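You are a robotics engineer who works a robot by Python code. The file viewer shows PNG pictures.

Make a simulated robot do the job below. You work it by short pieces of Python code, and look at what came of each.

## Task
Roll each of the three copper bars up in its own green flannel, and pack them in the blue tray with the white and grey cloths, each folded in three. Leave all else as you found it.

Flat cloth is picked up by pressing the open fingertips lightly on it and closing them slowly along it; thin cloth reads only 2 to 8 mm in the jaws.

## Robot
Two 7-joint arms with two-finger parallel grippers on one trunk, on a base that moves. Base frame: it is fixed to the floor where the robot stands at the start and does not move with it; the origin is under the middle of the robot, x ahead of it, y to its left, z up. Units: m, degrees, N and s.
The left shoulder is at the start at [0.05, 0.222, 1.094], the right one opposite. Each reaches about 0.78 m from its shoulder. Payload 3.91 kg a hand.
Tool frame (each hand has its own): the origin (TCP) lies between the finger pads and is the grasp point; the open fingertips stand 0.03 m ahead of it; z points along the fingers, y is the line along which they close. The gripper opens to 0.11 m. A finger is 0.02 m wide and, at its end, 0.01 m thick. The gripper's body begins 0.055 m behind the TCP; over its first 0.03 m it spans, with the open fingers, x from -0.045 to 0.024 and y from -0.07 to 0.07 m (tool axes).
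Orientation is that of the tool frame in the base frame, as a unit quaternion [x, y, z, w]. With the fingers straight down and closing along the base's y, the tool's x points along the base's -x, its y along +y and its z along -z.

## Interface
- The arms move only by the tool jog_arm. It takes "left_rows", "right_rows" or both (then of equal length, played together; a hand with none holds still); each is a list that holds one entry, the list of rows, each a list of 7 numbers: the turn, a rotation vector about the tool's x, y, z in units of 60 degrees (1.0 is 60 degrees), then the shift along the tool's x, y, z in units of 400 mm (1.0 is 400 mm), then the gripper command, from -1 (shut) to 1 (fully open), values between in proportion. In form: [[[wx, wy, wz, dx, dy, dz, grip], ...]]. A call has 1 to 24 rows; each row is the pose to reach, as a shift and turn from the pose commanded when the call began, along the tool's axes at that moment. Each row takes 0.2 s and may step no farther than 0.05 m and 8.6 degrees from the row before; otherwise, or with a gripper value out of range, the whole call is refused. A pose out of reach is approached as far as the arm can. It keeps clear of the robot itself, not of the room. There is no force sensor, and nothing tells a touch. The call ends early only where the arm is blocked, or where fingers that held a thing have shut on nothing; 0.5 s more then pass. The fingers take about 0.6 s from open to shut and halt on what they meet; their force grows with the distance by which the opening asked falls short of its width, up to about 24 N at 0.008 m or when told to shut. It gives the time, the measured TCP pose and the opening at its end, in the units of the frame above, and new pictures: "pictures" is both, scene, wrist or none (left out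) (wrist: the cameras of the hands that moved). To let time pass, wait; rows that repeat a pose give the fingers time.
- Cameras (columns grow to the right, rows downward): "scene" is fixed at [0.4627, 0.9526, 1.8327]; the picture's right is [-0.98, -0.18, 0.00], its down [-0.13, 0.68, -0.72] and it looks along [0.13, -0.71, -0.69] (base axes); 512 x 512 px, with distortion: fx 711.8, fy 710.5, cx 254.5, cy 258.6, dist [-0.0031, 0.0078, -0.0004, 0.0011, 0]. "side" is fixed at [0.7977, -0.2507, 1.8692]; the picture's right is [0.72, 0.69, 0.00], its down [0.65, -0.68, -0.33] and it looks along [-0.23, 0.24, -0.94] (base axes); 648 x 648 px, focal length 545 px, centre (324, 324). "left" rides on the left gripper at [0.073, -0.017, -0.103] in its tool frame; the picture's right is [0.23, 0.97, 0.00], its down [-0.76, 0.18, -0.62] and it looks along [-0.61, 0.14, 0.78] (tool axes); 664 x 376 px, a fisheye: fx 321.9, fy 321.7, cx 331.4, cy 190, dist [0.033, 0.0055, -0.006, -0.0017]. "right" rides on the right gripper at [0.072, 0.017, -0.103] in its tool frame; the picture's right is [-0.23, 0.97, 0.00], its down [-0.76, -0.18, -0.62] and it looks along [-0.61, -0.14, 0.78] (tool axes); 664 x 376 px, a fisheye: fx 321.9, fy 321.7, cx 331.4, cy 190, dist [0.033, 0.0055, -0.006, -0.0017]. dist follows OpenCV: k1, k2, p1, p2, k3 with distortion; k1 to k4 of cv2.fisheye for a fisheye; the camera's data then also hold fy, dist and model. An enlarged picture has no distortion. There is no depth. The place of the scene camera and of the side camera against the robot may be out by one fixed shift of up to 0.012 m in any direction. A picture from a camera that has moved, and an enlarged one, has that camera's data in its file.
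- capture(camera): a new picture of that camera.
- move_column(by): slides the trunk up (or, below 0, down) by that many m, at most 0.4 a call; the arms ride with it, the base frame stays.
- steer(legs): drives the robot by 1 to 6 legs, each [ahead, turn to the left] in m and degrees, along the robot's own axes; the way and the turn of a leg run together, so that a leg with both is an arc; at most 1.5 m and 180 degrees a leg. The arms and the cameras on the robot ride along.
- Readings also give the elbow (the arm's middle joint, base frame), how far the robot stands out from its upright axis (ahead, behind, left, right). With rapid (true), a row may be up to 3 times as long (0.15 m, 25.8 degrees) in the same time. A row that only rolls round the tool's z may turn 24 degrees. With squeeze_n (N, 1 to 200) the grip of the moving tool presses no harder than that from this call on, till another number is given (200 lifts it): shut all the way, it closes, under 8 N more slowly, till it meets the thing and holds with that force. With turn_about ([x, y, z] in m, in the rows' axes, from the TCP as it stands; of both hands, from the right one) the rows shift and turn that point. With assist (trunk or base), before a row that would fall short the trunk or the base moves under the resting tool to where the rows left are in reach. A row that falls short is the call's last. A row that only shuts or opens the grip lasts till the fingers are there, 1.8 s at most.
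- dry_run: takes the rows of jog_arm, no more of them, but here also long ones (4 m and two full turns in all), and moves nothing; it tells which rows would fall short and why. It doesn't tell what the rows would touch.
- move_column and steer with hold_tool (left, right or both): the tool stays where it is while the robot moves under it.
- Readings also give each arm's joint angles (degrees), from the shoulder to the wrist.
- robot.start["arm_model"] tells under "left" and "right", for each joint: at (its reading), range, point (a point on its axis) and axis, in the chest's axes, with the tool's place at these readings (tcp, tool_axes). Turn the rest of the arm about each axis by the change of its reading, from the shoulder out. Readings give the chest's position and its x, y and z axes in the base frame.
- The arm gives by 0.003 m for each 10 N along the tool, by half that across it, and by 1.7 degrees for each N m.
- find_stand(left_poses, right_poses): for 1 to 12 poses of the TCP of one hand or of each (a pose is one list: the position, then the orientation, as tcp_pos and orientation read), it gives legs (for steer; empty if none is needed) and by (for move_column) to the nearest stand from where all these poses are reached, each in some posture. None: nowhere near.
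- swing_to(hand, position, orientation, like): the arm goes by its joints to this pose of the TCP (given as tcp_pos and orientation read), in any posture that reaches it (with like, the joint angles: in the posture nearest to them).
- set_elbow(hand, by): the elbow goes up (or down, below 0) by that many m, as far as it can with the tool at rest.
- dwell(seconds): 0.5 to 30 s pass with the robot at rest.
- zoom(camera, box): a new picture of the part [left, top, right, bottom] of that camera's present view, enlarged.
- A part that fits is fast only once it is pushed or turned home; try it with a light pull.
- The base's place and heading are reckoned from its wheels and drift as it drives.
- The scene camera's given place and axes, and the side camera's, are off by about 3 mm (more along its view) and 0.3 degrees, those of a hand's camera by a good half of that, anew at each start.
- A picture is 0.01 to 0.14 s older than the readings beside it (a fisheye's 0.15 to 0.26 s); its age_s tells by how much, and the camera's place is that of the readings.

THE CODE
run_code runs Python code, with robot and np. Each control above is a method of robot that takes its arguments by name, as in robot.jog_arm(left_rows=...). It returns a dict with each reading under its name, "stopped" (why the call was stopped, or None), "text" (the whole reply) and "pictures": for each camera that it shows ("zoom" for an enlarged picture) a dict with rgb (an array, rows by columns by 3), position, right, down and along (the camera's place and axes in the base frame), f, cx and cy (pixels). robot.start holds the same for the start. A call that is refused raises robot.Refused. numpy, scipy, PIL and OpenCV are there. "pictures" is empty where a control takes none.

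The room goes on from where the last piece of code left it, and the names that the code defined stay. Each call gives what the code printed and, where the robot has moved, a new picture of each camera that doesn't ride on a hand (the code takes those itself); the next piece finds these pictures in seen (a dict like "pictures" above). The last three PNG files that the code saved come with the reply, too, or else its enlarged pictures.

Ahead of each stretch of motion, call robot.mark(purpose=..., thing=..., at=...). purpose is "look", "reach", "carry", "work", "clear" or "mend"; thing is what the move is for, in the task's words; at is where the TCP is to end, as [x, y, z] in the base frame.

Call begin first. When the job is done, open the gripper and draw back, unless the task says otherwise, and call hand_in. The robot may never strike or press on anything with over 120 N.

Request:
begin()

```text
The code runs in /workdir/runs/start0.
t: 0.0
left_tcp_pos: [0.4186, 0.254, 1.0135]
left_orientation: [-0.001, 1.0, 0.0, 0.0]
left_opening: 0.11
left_joint angles: [113.3, 56.1, -98.5, 105.6, -74.7, 97.0, -130.4]
left_elbow: [0.219, 0.458, 1.163]
right_tcp_pos: [0.264, -0.3631, 0.9999]
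right_orientation: [-0.002, 1.0, -0.003, 0.001]
right_opening: 0.11
right_joint angles: [54.1, 99.8, -34.4, 132.4, -72.2, 100.8, -143.0]
right_elbow: [0.028, -0.517, 1.13]
trunk travel left (down, up): [-0.336, 0.147]
robot x, y, heading: [0.0005, -0.0029, 0.0]
stands out: [0.47, 0.29, 0.52, 0.58]
chest position: [-0.0, -0.0, 1.0937]
chest axes: [[1.0, 0.0, 0.0], [0.0, 1.0, 0.0], [0.0, 0.0, 1.0]]
at 0 s; pictures: scene, side
```

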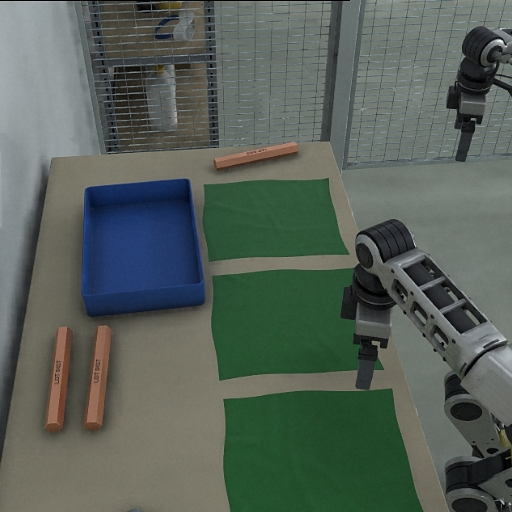

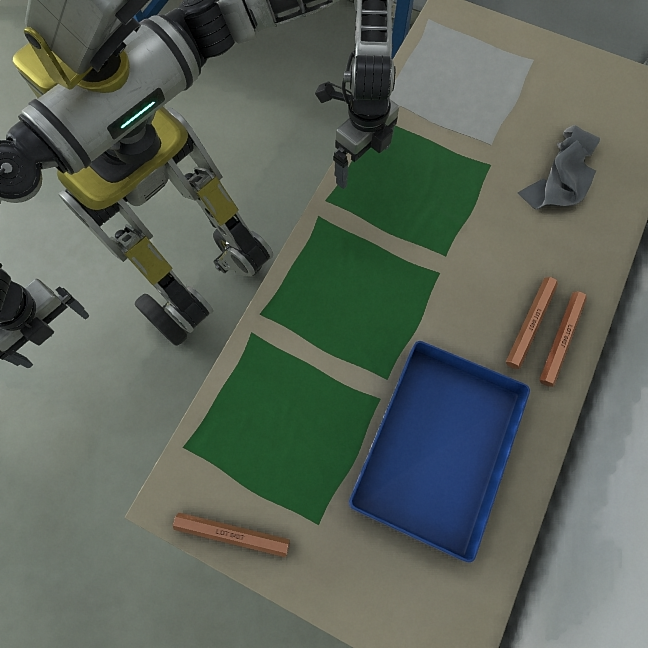

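```python
import numpy as np, cv2
from PIL import Image
s=robot.start
for k,v in s.items():
    if k not in('pictures','text'): print(k,v)
for c,p in s['pictures'].items():
    print(c,{k:v for k,v in p.items() if k!='rgb'})
z=robot.zoom(camera='side',box=[380,0,648,268])
Image.fromarray(z['pictures']['zoom']['rgb']).save('a.png')
print({k:v for k,v in z['pictures']['zoom'].items() if k!='rgb'}, z['pictures']['zoom']['rgb'].shape)
z=robot.zoom(camera='side',box=[330,260,648,578])
Image.fromarray(z['pictures']['zoom']['rgb']).save('b.png')
z=robot.zoom(camera='side',box=[110,280,410,580])
Image.fromarray(z['pictures']['zoom']['rgb']).save('c.png')
```

```text
stopped None
t 0.0
left_tcp_pos [0.4186, 0.254, 1.0135]
left_orientation [-0.001, 1.0, 0.0, 0.0]
left_opening 0.11
left_joint angles [113.3, 56.1, -98.5, 105.6, -74.7, 97.0, -130.4]
left_elbow [0.219, 0.458, 1.163]
right_tcp_pos [0.264, -0.3631, 0.9999]
right_orientation [-0.002, 1.0, -0.003, 0.001]
right_opening 0.11
right_joint angles [54.1, 99.8, -34.4, 132.4, -72.2, 100.8, -143.0]
right_elbow [0.028, -0.517, 1.13]
trunk travel left (down, up) [-0.336, 0.147]
robot x, y, heading [0.0005, -0.0029, 0.0]
stands out [0.47, 0.29, 0.52, 0.58]
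chest position [-0.0, -0.0, 1.0937]
chest axes [[1.0, 0.0, 0.0], [0.0, 1.0, 0.0], [0.0, 0.0, 1.0]]
arm_model {'left': {'at': [113.25, 56.14, -98.48, 105.64, -74.67, 97.01, -130.44], 'range': [[-66.0, 170.0], [-23.0, 147.0], [-147.0, 147.0], [2.0, 144.0], [-164.0, 164.0], [-115.0, 115.0], [-172.0, 172.0]], 'point': [[0.05, 0.1578, 0.0], [0.05, 0.2222, 0.0], [0.0957, 0.2964, 0.0196], [0.2186, 0.4583, 0.0692], [0.2923, 0.4018, 0.0858], [0.4185, 0.254, 0.1097], [0.4185, 0.254, 0.0547]], 'axis': [[0.0, -1.0, 0.0], [-0.3948, 0.0, 0.9188], [-0.5119, -0.8304, -0.22], [0.2779, 0.0822, -0.9571], [-0.6447, 0.7546, -0.1224], [0.7603, 0.6496, 0.0003], [-0.0005, 0.0001, 1.0]], 'slides': [False, False, False, False, False, False, False], 'tcp': [0.4186, 0.254, -0.0803], 'tool_axes': [[-1.0, -0.0012, -0.0005], [-0.0012, 1.0, -0.0001], [0.0005, -0.0001, -1.0]]}, 'right': {'at': [54.13, 99.76, -34.36, 132.41, -72.19, 100.84, -143.01], 'range': [[-66.0, 170.0], [-23.0, 147.0], [-147.0, 147.0], [2.0, 144.0], [-164.0, 164.0], [-115.0, 115.0], [-172.0, 172.0]], 'point': [[0.05, -0.1578, 0.0], [0.05, -0.2222, 0.0], [0.0377, -0.3102, 0.0089], [0.0278, -0.5174, 0.0364], [0.1105, -0.4785, 0.0597], [0.2638, -0.3622, 0.0962], [0.2638, -0.3625, 0.0412]], 'axis': [[0.0, -1.0, 0.0], [-0.586, 0.0, -0.8103], [-0.1374, -0.9855, 0.0993], [-0.3286, 0.1399, 0.9341], [0.7826, 0.594, 0.1863], [-0.6039, 0.797, -0.0043], [0.0012, -0.0045, -1.0]], 'slides': [False, False, False, False, False, False, False], 'tcp': [0.264, -0.3631, -0.0938], 'tool_axes': [[-1.0, -0.0027, -0.0012], [-0.0027, 1.0, -0.0045], [0.0012, -0.0045, -1.0]]}}
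scene {'position': array([0.4627, 0.9526, 1.8327]), 'right': array([-0.9831, -0.1832,  0.    ]), 'down': array([-0.1265,  0.6784, -0.7237]), 'along': array([ 0.1326, -0.7114, -0.6901]), 'f': 711.8, 'cx': 254.5, 'cy': 258.6, 'fy': 710.5, 'dist': array([-0.0031,  0.0078, -0.0004,  0.0011,  0.    ]), 'model': 'radial', 'age_s': 0.108}
right {'position': array([ 0.1906, -0.345 ,  1.1023]), 'right': array([ 0.2242,  0.9746, -0.0039]), 'down': array([ 0.7614, -0.1727,  0.6249]), 'along': array([ 0.6083, -0.1431, -0.7807]), 'f': 321.9, 'cx': 331.4, 'cy': 190.0, 'fy': 321.7, 'dist': array([ 0.033 ,  0.0055, -0.006 , -0.0017]), 'model': 'fisheye', 'age_s': 0.223}
left {'position': array([0.3458, 0.2365, 1.1165]), 'right': array([-2.288e-01,  9.735e-01, -2.000e-04]), 'down': array([0.7609, 0.1789, 0.6238]), 'along': array([ 0.6072,  0.1426, -0.7817]), 'f': 321.9, 'cx': 331.4, 'cy': 190.0, 'fy': 321.7, 'dist': array([ 0.033 ,  0.0055, -0.006 , -0.0017]), 'model': 'fisheye', 'age_s': 0.195}
side {'position': array([ 0.7977, -0.2507,  1.8692]), 'right': array([0.7244, 0.6894, 0.    ]), 'down': array([ 0.651 , -0.6841, -0.3289]), 'along': array([-0.2267,  0.2383, -0.9444]), 'f': 545.0, 'cx': 324.0, 'cy': 324.0, 'age_s': 0.113}
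{'position': array([ 0.7977, -0.2507,  1.8692]), 'right': array([0.7244, 0.6894, 0.    ]), 'down': array([ 0.651 , -0.6841, -0.3289]), 'along': array([-0.2267,  0.2383, -0.9444]), 'f': 1317.9, 'cx': -135.4, 'cy': 783.4, 'age_s': 0.113} (648, 648, 3)
at 0 s; pictures: a.png, b.png, c.png
```

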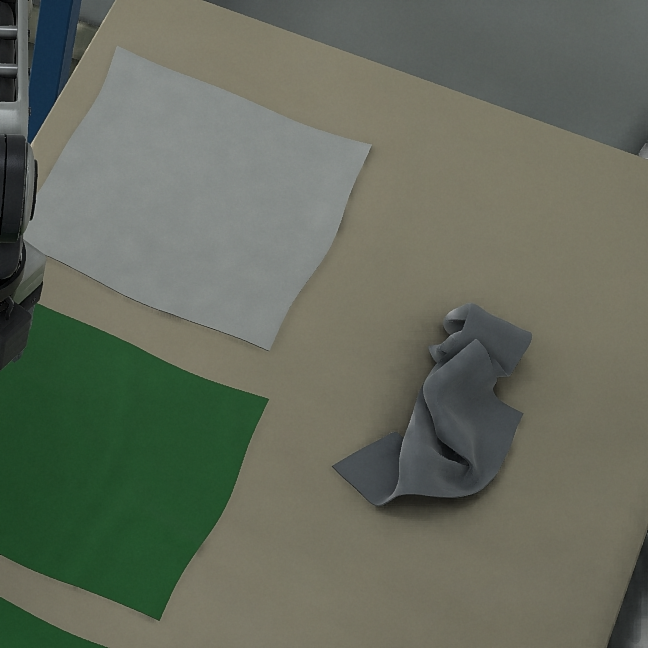

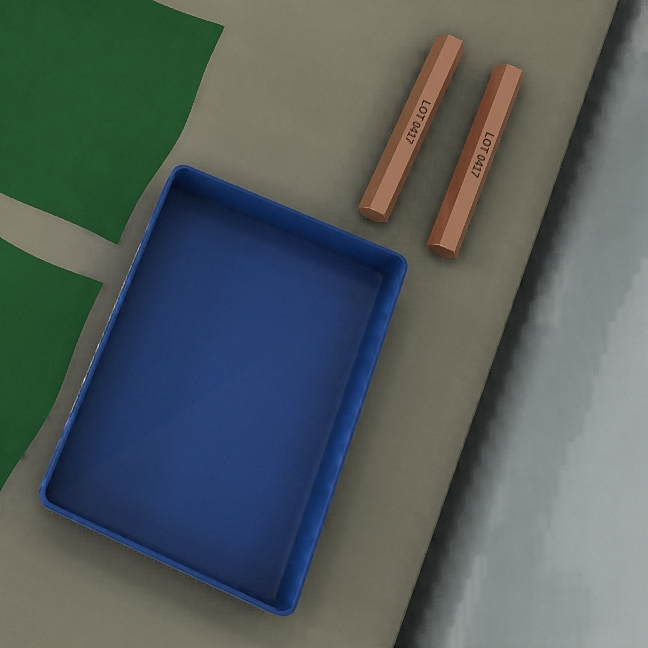

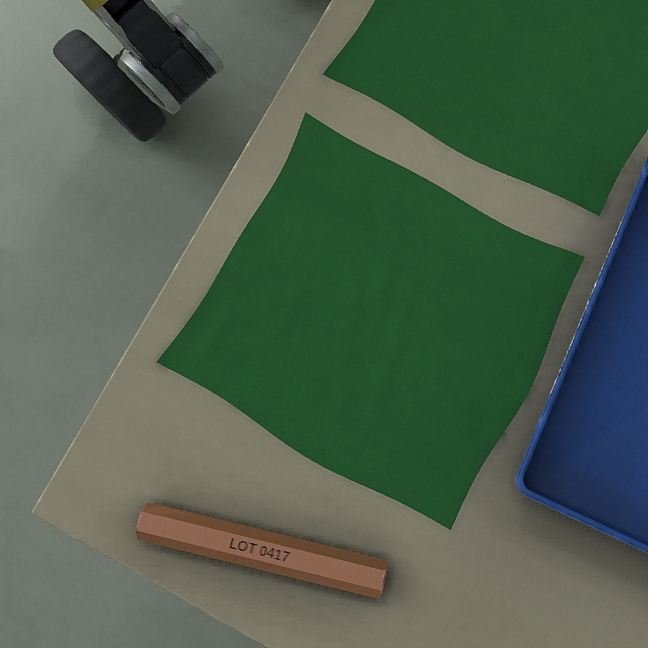

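```python
from scipy.spatial.transform import Rotation as R
def ray(p,u,v):
    f=p['f'];fy=p.get('fy',f)
    K=np.array([[f,0,p['cx']],[0,fy,p['cy']],[0,0,1.]])
    m=p.get('model')
    pt=np.array([[[u,v]]],float)
    if m=='fisheye':
        x,y=cv2.fisheye.undistortPoints(pt,K,np.array(p['dist'],float))[0,0]
    elif m=='radial':
        x,y=cv2.undistortPoints(pt,K,np.array(p['dist'],float))[0,0]
    else: x,y=(u-p['cx'])/f,(v-p['cy'])/fy
    d=x*np.array(p['right'])+y*np.array(p['down'])+np.array(p['along'])
    return np.array(p['position'],float),d/np.linalg.norm(d)
def onz(p,u,v,z):
    o,d=ray(p,u,v); return o+d*(z-o[2])/d[2]
def proj(p,P):
    P=np.atleast_2d(np.array(P,float))-np.array(p['position'])
    c=np.stack([P@np.array(p['right']),P@np.array(p['down']),P@np.array(p['along'])],1)
    f=p['f'];fy=p.get('fy',f)
    K=np.array([[f,0,p['cx']],[0,fy,p['cy']],[0,0,1.]])
    m=p.get('model')
    if m=='fisheye':
        return cv2.fisheye.projectPoints(c[None],np.zeros(3),np.zeros(3),K,np.array(p['dist'],float))[0][0]
    D=np.array(p['dist'],float) if m=='radial' else np.zeros(5)
    return cv2.projectPoints(c,np.zeros(3),np.zeros(3),K,D)[0][:,0]
def tri(*obs):
    A=np.zeros((3,3));b=np.zeros(3);rs=[]
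    for p,u,v in obs:
        o,d=ray(p,u,v);M=np.eye(3)-np.outer(d,d);A+=M;b+=M@o;rs.append((o,M))
    X=np.linalg.solve(A,b)
    return X,[float(np.linalg.norm(M@(X-o))) for o,M in rs]
def ortho(p,x0,x1,y0,y1,z,res=0.001,grid=0.05):
    # picture: up = +x, left=+y
    xs=np.arange(x1,x0,-res);ys=np.arange(y1,y0,-res)
    X,Y=np.meshgrid(xs,ys,indexing='ij')
    P=np.stack([X.ravel(),Y.ravel(),np.full(X.size,z)],1)
    uv=proj(p,P).reshape(X.shape+(2,)).astype(np.float32)
    im=cv2.remap(np.ascontiguousarray(p['rgb']),uv[...,0],uv[...,1],cv2.INTER_CUBIC)
    if grid:
        ov=im.copy()
        for x in np.arange(np.ceil(x0/grid)*grid,x1,grid):
            r=int(round((x1-x)/res));cv2.line(ov,(0,r),(im.shape[1],r),(255,255,0),1)
        for y in np.arange(np.ceil(y0/grid)*grid,y1,grid):
            c=int(round((y1-y)/res));cv2.line(ov,(c,0),(c,im.shape[0]),(255,255,0),1)
        im=cv2.addWeighted(im,0.8,ov,0.2,0)
        for x in np.arange(np.ceil(x0/grid)*grid,x1,grid):
            r=int(round((x1-x)/res));cv2.putText(im,'%.2f'%x,(0,r-2),0,0.35,(255,255,0),1)
        for y in np.arange(np.ceil(y0/grid)*grid,y1,grid):
            c=int(round((y1-y)/res));cv2.putText(im,'%.2f'%y,(c+1,10),0,0.33,(255,255,0),1)
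    return im
def save(im,n): Image.fromarray(im).save(n)
def zm(cam,box): return robot.zoom(camera=cam,box=[int(b) for b in box])['pictures']['zoom']
np.set_printoptions(precision=4,suppress=True)
sc=s['pictures']['scene'];sd=s['pictures']['side']
pairs=[((204,184),(319,524)),((329,178),(183,447)),((349,254),(252,333)),((209,261),(380,398)),((212,276),(388,379)),((219,379),(440,273)),((224,399),(446,256)),((392,389),(326,201)),((383,370),(318,216)),((330,142),(125,516))]
for a,b in pairs: print(tri((sc,*a),(sd,*b)))
save(s['pictures']['left']['rgb'],'a.png');save(s['pictures']['right']['rgb'],'b.png')
save(zm('scene',[0,130,400,512])['rgb'],'c.png')
```

```text
(array([ 0.8039, -0.2685,  0.8585]), [0.0009507874148216058, 0.0009507874148217066])
(array([ 0.5328, -0.3444,  0.8564]), [0.0007653447572464748, 0.0007653447572467143])
(array([ 0.4658, -0.1051,  0.8537]), [0.001231500472151773, 0.0012315004721517129])
(array([ 0.7347, -0.0291,  0.8585]), [0.0023980428383604062, 0.0023980428383604995])
(array([0.7207, 0.009 , 0.8565]), [0.0016905882233745285, 0.001690588223374458])
(array([0.6525, 0.2473, 0.8575]), [0.002609664413421718, 0.0026096644134217125])
(array([0.6362, 0.2853, 0.8571]), [0.0019154711980795128, 0.0019154711980796705])
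(array([0.3657, 0.2111, 0.8528]), [0.001262056005310391, 0.0012620560053105121])
(array([0.3808, 0.1731, 0.853 ]), [0.00328906626787533, 0.003289066267875333])
(array([ 0.5467, -0.4949,  0.8508]), [0.0005163586220247492, 0.0005163586220249084])
at 0 s; pictures: a.png, b.png, c.png
```

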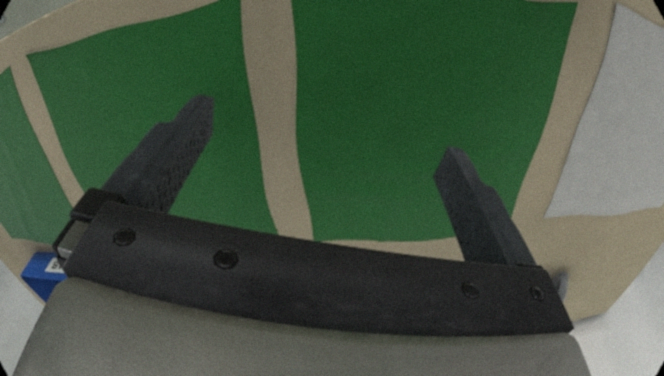

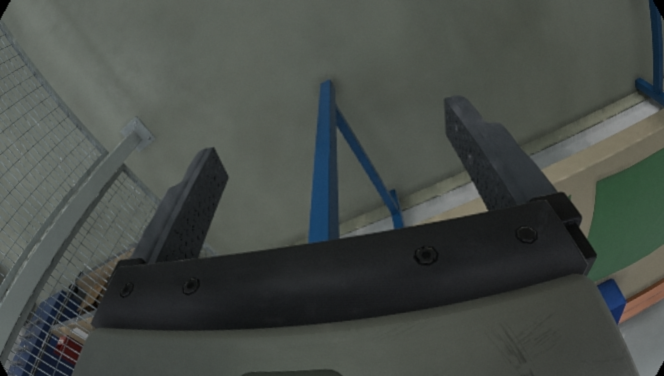

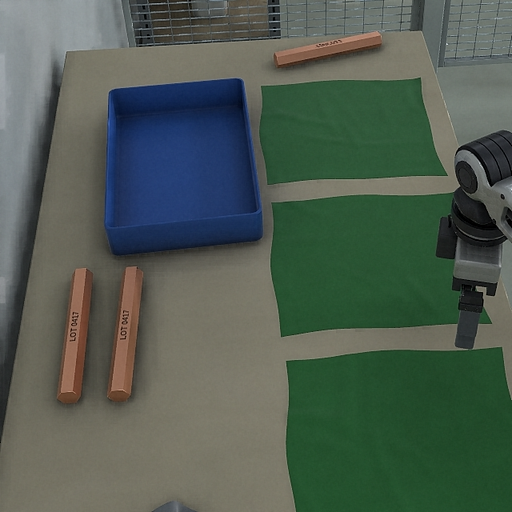

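```python
ZT=0.853
save(ortho(sd,0.1,1.25,-0.6,1.0,ZT,res=0.0014,grid=0.1),'a.png')
save(ortho(sc,0.1,1.25,-0.6,1.0,ZT,res=0.0014,grid=0.1),'b.png')
lc=s['pictures']['left']
for a,b in [((616,5),None),((545,217),None),((577,2),None)]:
    print(onz(lc,*a,ZT))
for nm,pt in dict(w1=(428,19),w2=(533,60),w3=(492,144),g=(491,165),t1=(125,516),t2=(427,0),t3=(648,66),t4=(499,648),t5=(648,219)).items(): print(nm,onz(sd,*pt,ZT))
print(tri((lc,545,217),(sd,491.6,144.6)))
print(tri((lc,313,240),(sd,446.2,256.3)))
print(tri((lc,277,235),(sd,439.7,273)))
print(tri((lc,26,55),(sd,261,314)))
print(tri((lc,11,67),(sd,252,333)))
```

```text
[0.2699 0.4961 0.853 ]
[0.5304 0.5683 0.853 ]
[0.2918 0.4484 0.853 ]
w1 [0.1925 0.7553 0.853 ]
w2 [0.4557 0.8289 0.853 ]
w3 [0.5321 0.5722 0.853 ]
g [0.5646 0.5268 0.853 ]
t1 [ 0.5467 -0.4946  0.853 ]
t2 [0.1507 0.8013 0.853 ]
t3 [0.6634 1.0017 0.853 ]
t4 [ 1.148  -0.2035  0.853 ]
t5 [0.8883 0.6489 0.853 ]
(array([0.5321, 0.5717, 0.8507]), [0.00034957123407240216, 0.0003495712340723449])
(array([0.6338, 0.2837, 0.8523]), [0.003131865591929818, 0.00313186559192971])
(array([0.6456, 0.2436, 0.8463]), [0.007709564876830689, 0.007709564876830796])
(array([ 0.4474, -0.0667,  0.8555]), [0.002155710374618453, 0.0021557103746184655])
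(array([ 0.463 , -0.1052,  0.8508]), [0.0006295239065578102, 0.0006295239065578444])
at 0 s; pictures: a.png, b.png
```

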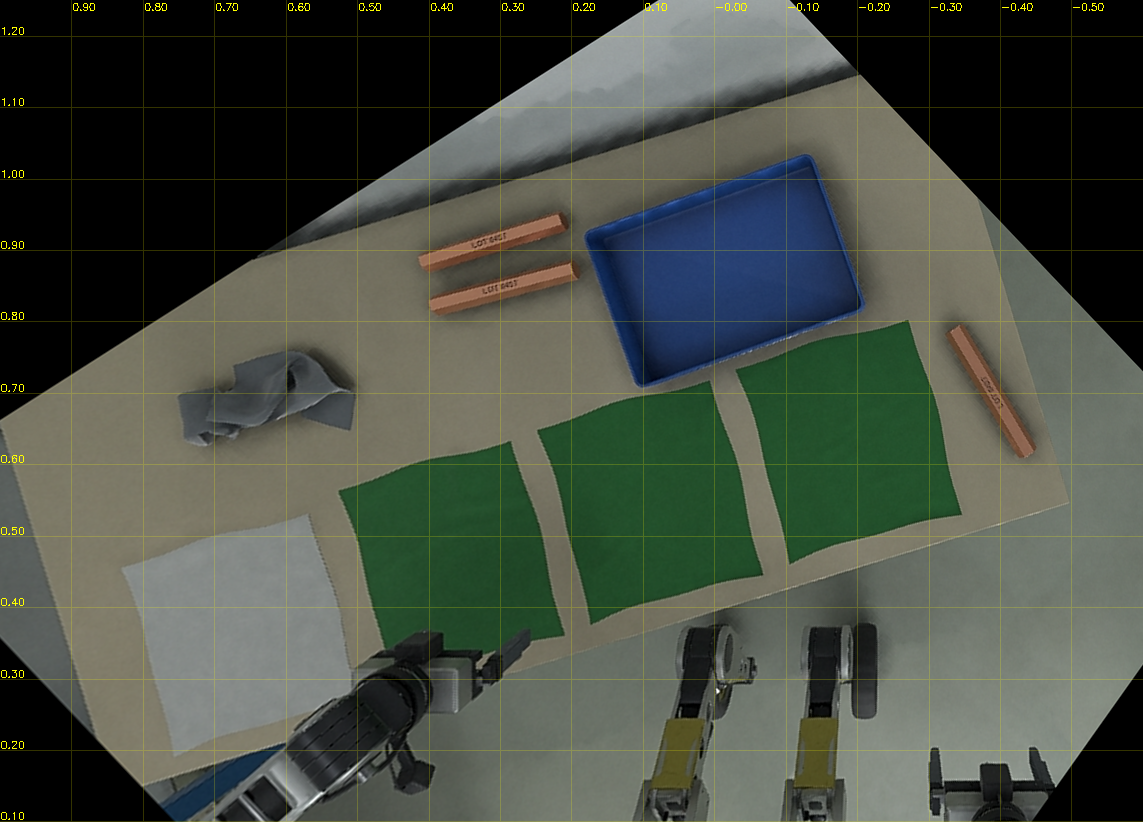

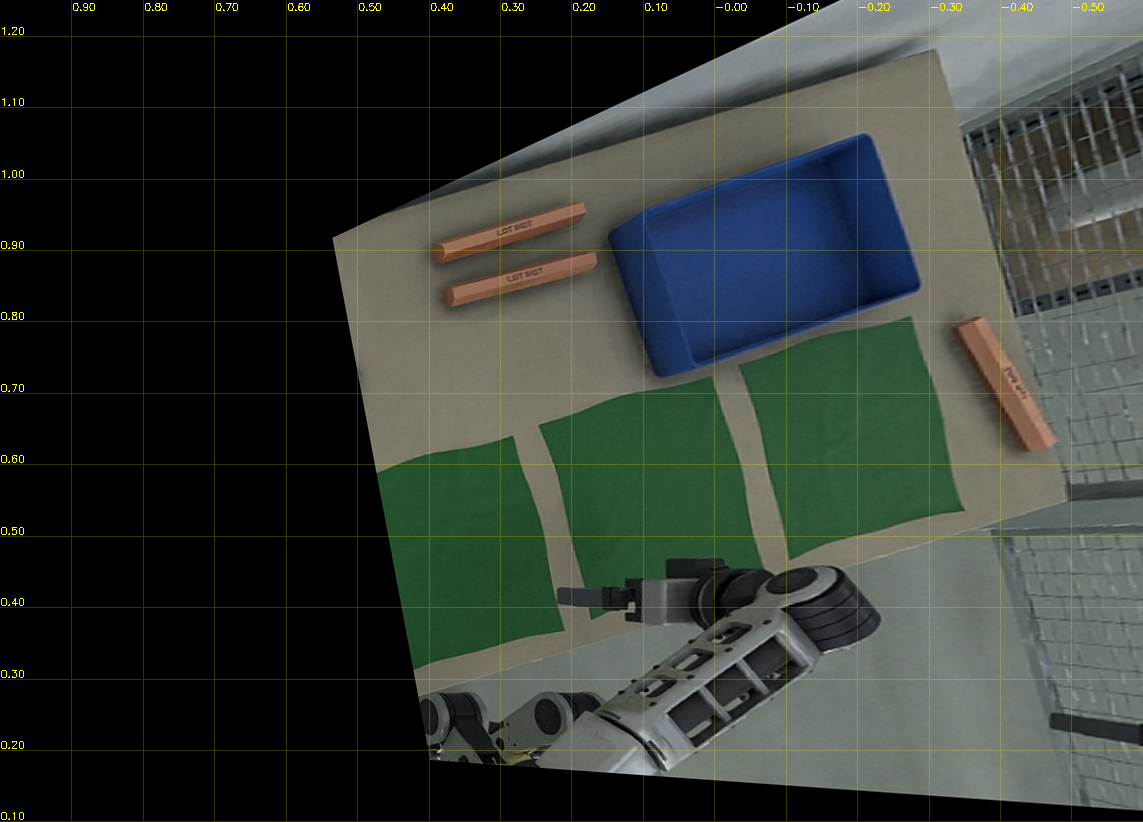

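```python
O=np.array([0.5467,-0.4946]); ang=np.arctan2(0.396,1.2959); print(np.degrees(ang))
EU=np.array([np.cos(ang),np.sin(ang),0]);EV=np.array([-np.sin(ang),np.cos(ang),0]);EZ=np.array([0,0,1.])
O3=np.array([O[0],O[1],0.])
RT=np.stack([EU,EV,EZ],1)
def T2B(p): return O3+RT@np.array(p,float)
def B2T(p): return RT.T@(np.array(p,float)-O3)
def camT(p):
    q=dict(p);q['position']=B2T(p['position'])
    for k in('right','down','along'): q[k]=RT.T@np.array(p[k])
    return q
save(ortho(camT(sd),-0.05,0.72,-0.05,1.45,ZT,res=0.0012,grid=0.1),'a.png')
save(zm('side',[0,0,360,360])['rgb'],'b.png')
save(zm('scene',[312,312,512,512])['rgb'],'c.png')
```

```text
16.992058879800226
at 0 s; pictures: a.png, b.png, c.png
```

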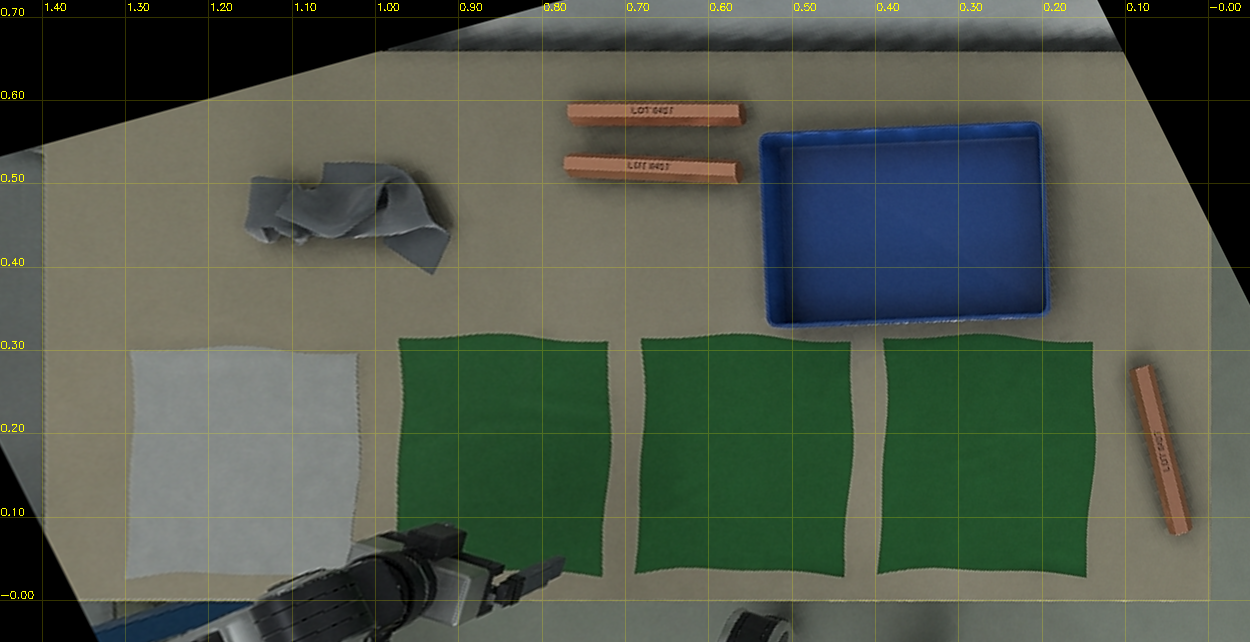

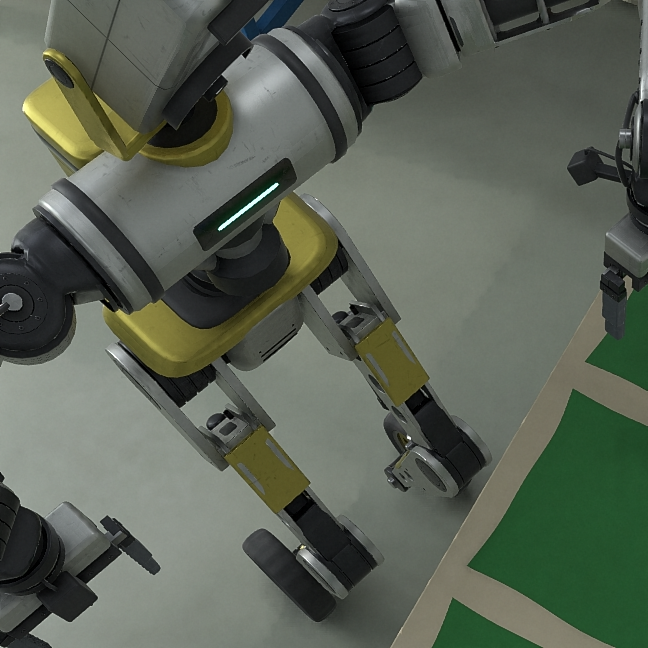

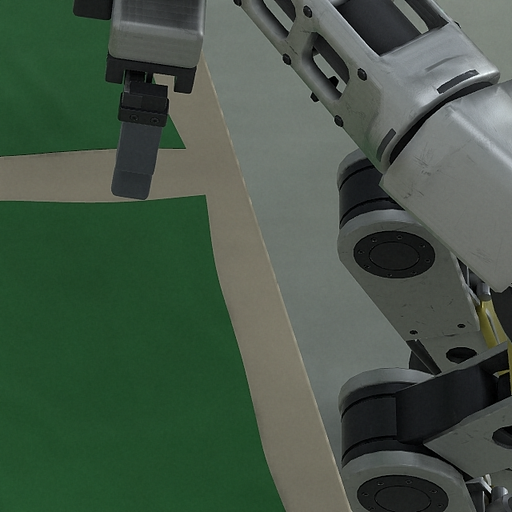

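```python
for z in (0.65,0.7,0.75,0.8,0.85):
    print(z,onz(sd,97,208,z),onz(sd,187,139,z),onz(sd,59,180,z),onz(sd,168,108,z))
print('knee R',tri((sd,192,314),(sc,462,380)),'knee L',tri((sd,255,252),(sc,462,470)))
A=zm('side',[330,320,570,570]);save(A['rgb'],'a.png')
B=zm('scene',[60,160,230,330]);save(B['rgb'],'b.png')
save(zm('right',[150,0,520,376])['rgb'],'c.png')
```

```text
0.65 [-0.1323 -0.1158  0.65  ] [-0.1243  0.1844  0.65  ] [-0.27   -0.1315  0.65  ] [-0.2388  0.2167  0.65  ]
0.7 [-0.0942 -0.1213  0.7   ] [-0.0865  0.1666  0.7   ] [-0.2262 -0.1364  0.7   ] [-0.1963  0.1976  0.7   ]
0.75 [-0.056  -0.1268  0.75  ] [-0.0487  0.1488  0.75  ] [-0.1824 -0.1413  0.75  ] [-0.1538  0.1784  0.75  ]
0.8 [-0.0179 -0.1324  0.8   ] [-0.0109  0.1309  0.8   ] [-0.1386 -0.1462  0.8   ] [-0.1113  0.1592  0.8   ]
0.85 [ 0.0203 -0.1379  0.85  ] [0.0269 0.1131 0.85  ] [-0.0948 -0.151   0.85  ] [-0.0688  0.1401  0.85  ]
knee R (array([ 0.1758, -0.1272,  0.4745]), [0.006013262108428531, 0.0060132621084284755]) knee L (array([0.1791, 0.1186, 0.4911]), [3.4410389248754644e-06, 3.4410389248809413e-06])
at 0 s; pictures: a.png, b.png, c.png
```

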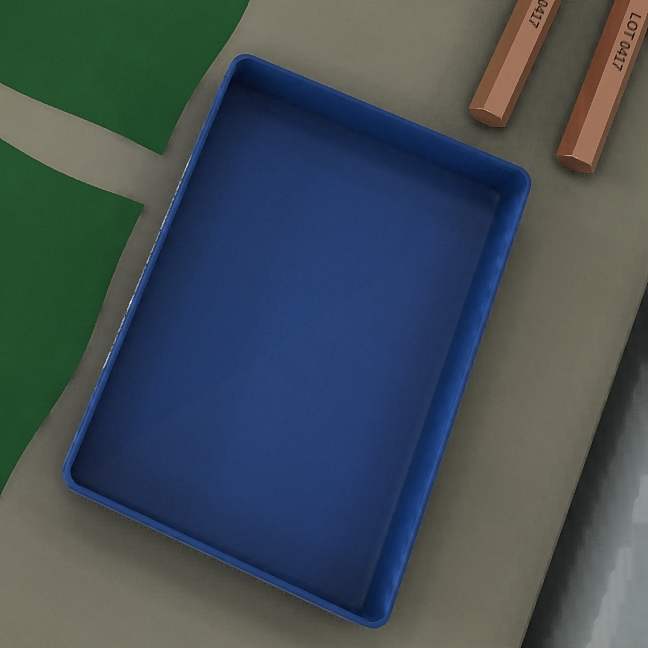

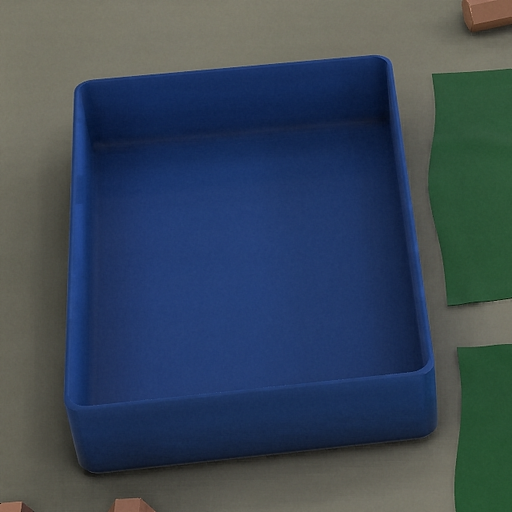

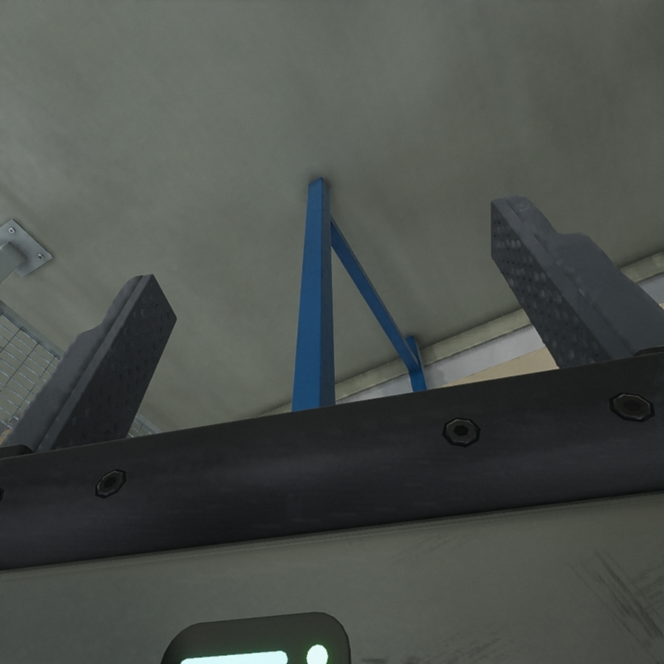

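```python
for a,b in [((240,56),(436,364)),((529,175),(68,408)),((383,626),(77,82)),((63,482),(388,57))]:
    X,e=tri((A,*a),(B,*b));print(B2T(X),e)
G=zm('side',[505,112,613,220]);save(G['rgb'],'a.png')
Bb=zm('side',[490,270,610,390]);save(Bb['rgb'],'b.png')
Bs=zm('scene',[20,318,140,438]);save(Bs['rgb'],'c.png')
```

```text
[0.331  0.5026 0.9171] [0.00034555164810132086, 0.0003455516481010101]
[0.5456 0.5136 0.9154] [0.0026790169977545363, 0.00267901699775425]
[0.559  0.2022 0.9179] [0.0017867596816281562, 0.0017867596816279435]
[0.3445 0.1899 0.9123] [0.0009670063433652104, 0.0009670063433649845]
at 0 s; pictures: a.png, b.png, c.png
```

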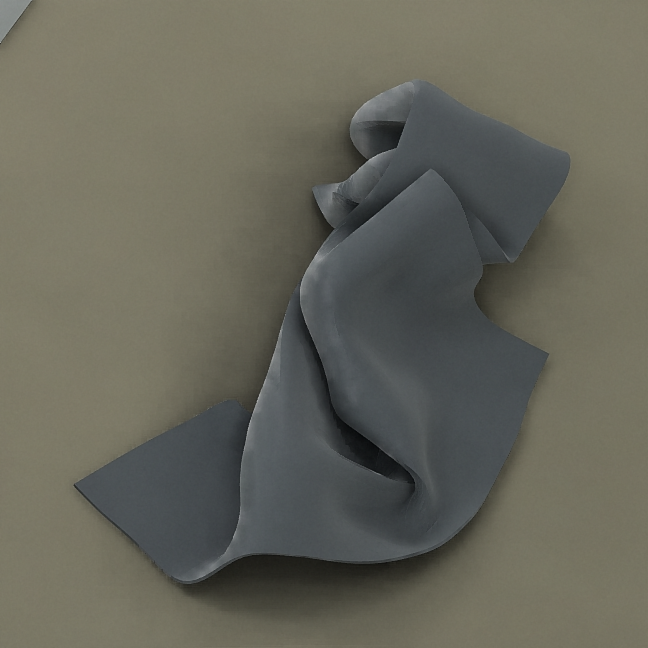

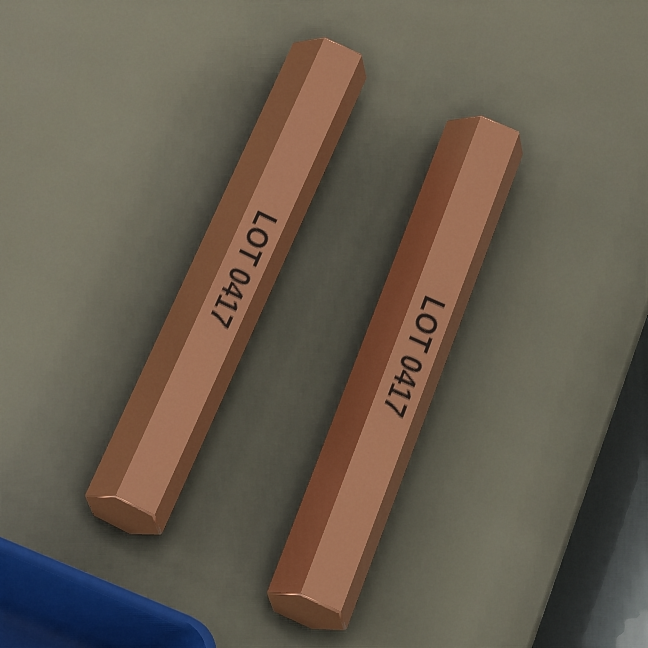

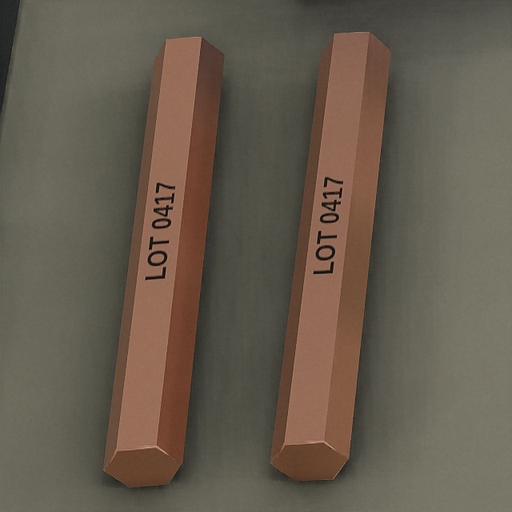

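```python
for a,b in [((325,38),(324,443)),((361,56),(288,445)),((153,513),(335,33)),((117,497),(371,32)),((481,116),(157,447)),((518,133),(120,449)),((341,611),(166,39)),((305,594),(202,38))]:
    X,e=tri((Bb,*a),(Bs,*b));print(B2T(X),np.round(e,4),B2T(onz(Bb,*a,0.878)))
# arm model
AM=s['arm_model']
def fk(h,q,full=False):
    m=AM[h];Rm=np.eye(3);t=np.zeros(3);pts=[];axs=[]
    for i in range(7):
        a=np.array(m['axis'][i]);a=a/np.linalg.norm(a);p=np.array(m['point'][i])
        pts.append(Rm@p+t);axs.append(Rm@a)
        Ri=R.from_rotvec(a*np.radians(q[i]-m['at'][i])).as_matrix()
        t=t+Rm@(p-Ri@p);Rm=Rm@Ri
    P=Rm@np.array(m['tcp'])+t;Ro=Rm@np.array(m['tool_axes']).T
    return (P,Ro,np.array(pts),np.array(axs)) if full else (P,Ro)
for h in('left','right'):
    P,Ro,pts,axs=fk(h,AM[h]['at'],True);print(P,np.linalg.norm(pts[3]-pts[1]),np.linalg.norm(pts[5]-pts[3]),np.linalg.norm(P-pts[5]))
    q=list(AM[h]['at'])
    for e in(2,10,20,30,60,144):
        q[3]=e;pts=fk(h,q,True)[2];print(e,round(np.linalg.norm(pts[5]-pts[1]),4),end='; ')
    print()
B3=zm('side',[165,470,300,605]);save(B3['rgb'],'a.png')
save(zm('side',[300,70,420,190])['rgb'],'b.png')
Gs=zm('scene',[325,305,415,395]);save(Gs['rgb'],'c.png')
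```

```text
[0.5162 0.7569 0.8801] [0.0024 0.0024] [0.5142 0.7579 0.878 ]
[0.5299 0.756  0.8798] [0.0019 0.0019] [0.5284 0.7569 0.878 ]
[0.5211 0.5578 0.8814] [0.0023 0.0023] [0.5194 0.559  0.878 ]
[0.5073 0.5579 0.8805] [0.0015 0.0015] [0.5062 0.5588 0.878 ]
[0.5768 0.7524 0.8808] [0.0024 0.0024] [0.5751 0.7537 0.878 ]
[0.5905 0.7518 0.881 ] [0.002 0.002] [0.5892 0.7533 0.878 ]
[0.5903 0.5537 0.8818] [0.0022 0.0022] [0.5891 0.555  0.878 ]
[0.5766 0.554  0.8812] [0.0014 0.0014] [0.5761 0.5552 0.878 ]
[ 0.4186  0.254  -0.0803] 0.29825795882088374 0.2886845163842356 0.19000002631578766
2 0.5862; 10 0.5868; 20 0.5836; 30 0.576; 60 0.5271; 144 0.2192; 
[ 0.264  -0.3631 -0.0938] 0.2982630382732664 0.2887197256856552 0.1900022368289384
2 0.5862; 10 0.5869; 20 0.5837; 30 0.576; 60 0.5272; 144 0.2192;
at 0 s; pictures: a.png, b.png, c.png
```

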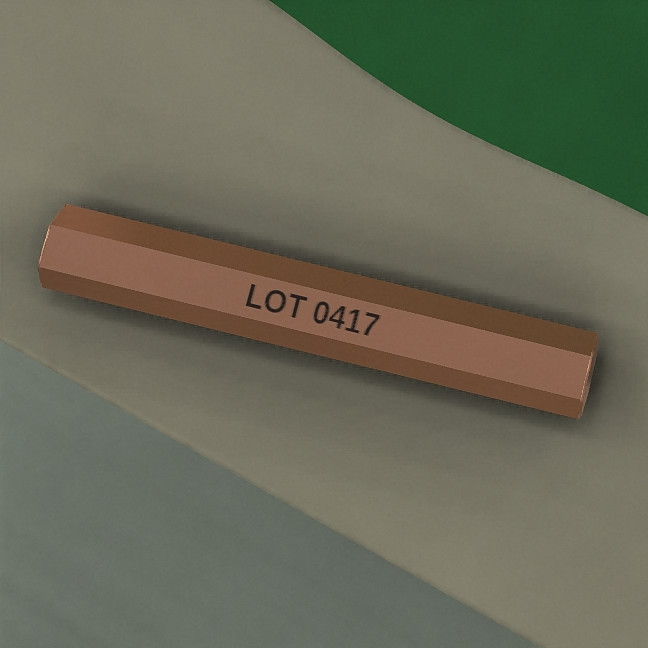

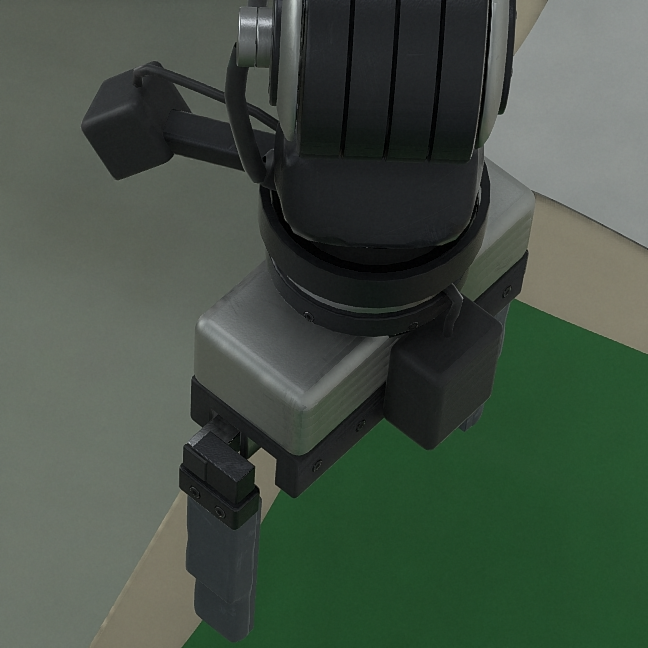

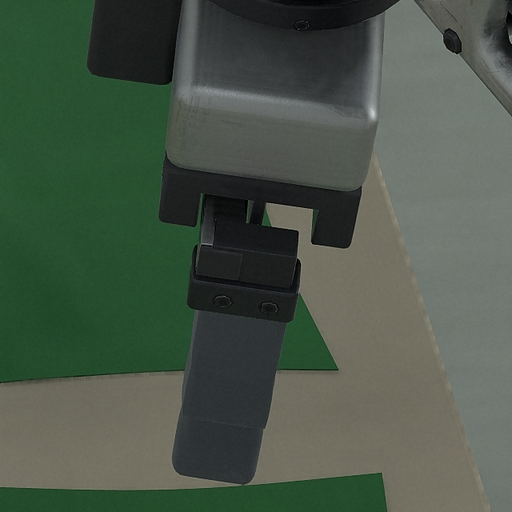

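```python
Gd=zm('side',[325,150,365,190]);Gs=zm('scene',[345,355,385,395])
Pl=np.array(s['left_tcp_pos']);Rl=R.from_quat(s['left_orientation']).as_matrix()
def drawfing(p,P,Rm,op):
    im=p['rgb'].copy()
    for sg in(1,-1):
        pts=[[x,sg*(op/2+y),z] for z in(0.03,0.0,-0.03) for x,y in((-.01,0),(.01,0),(.01,.01),(-.01,.01))]
        uv=proj(p,P+np.array(pts)@Rm.T)
        for k in range(3):
            cv2.polylines(im,[np.round(uv[4*k:4*k+4]).astype(np.int32)],True,(255,0,0),1)
    return im
save(np.hstack([drawfing(Gd,Pl,Rl,.11),cv2.copyMakeBorder(drawfing(Gs,Pl,Rl,.11),0,136,0,0,0)]),'a.png')
L1=zm('left',[480,0,664,240]);save(drawfing(L1,Pl,Rl,.11),'b.png')
L2=zm('left',[100,40,500,260]);save(drawfing(L2,Pl,Rl,.11),'c.png')
```

```text
at 0 s; pictures: a.png, b.png, c.png
```

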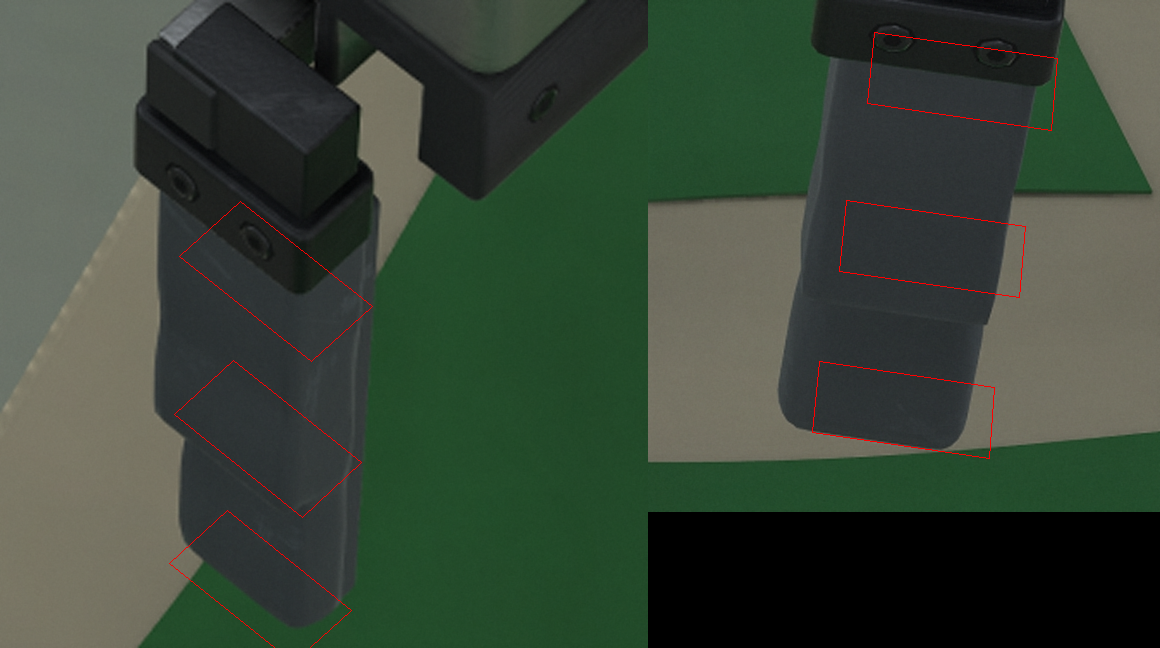

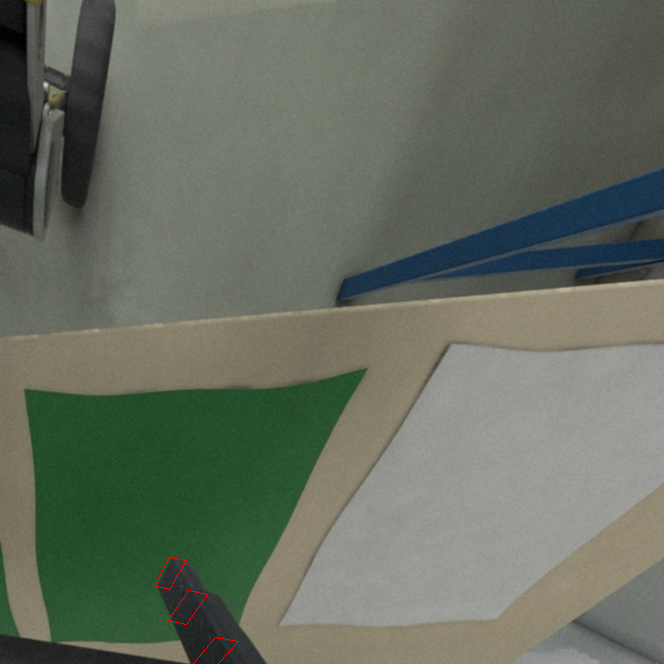

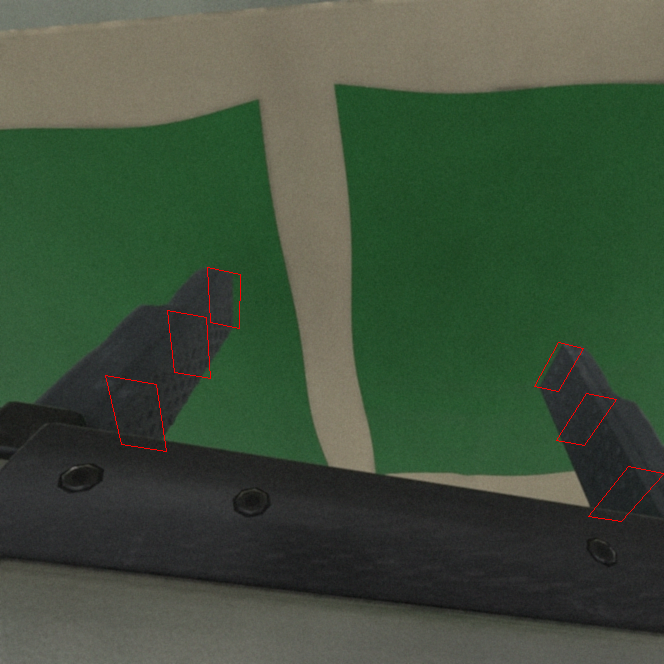

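```python
def corner(cam,uv,half=12,name=None):
    p=zm(cam,[uv[0]-half,uv[1]-half,uv[0]+half,uv[1]+half]);return p
Z1=zm('side',[290,170,350,230]);Z2=zm('side',[460,120,520,180]);Z3=zm('scene',[355,350,415,410])
save(np.hstack([Z1['rgb'],Z2['rgb']]),'a.png');save(Z3['rgb'],'b.png')
Z4=zm('side',[240,295,300,355]);Z5=zm('left',[0,20,100,120]);save(np.hstack([Z4['rgb'],Z5['rgb'][:648]]),'c.png')
```

```text
at 0 s; pictures: a.png, b.png, c.png
```

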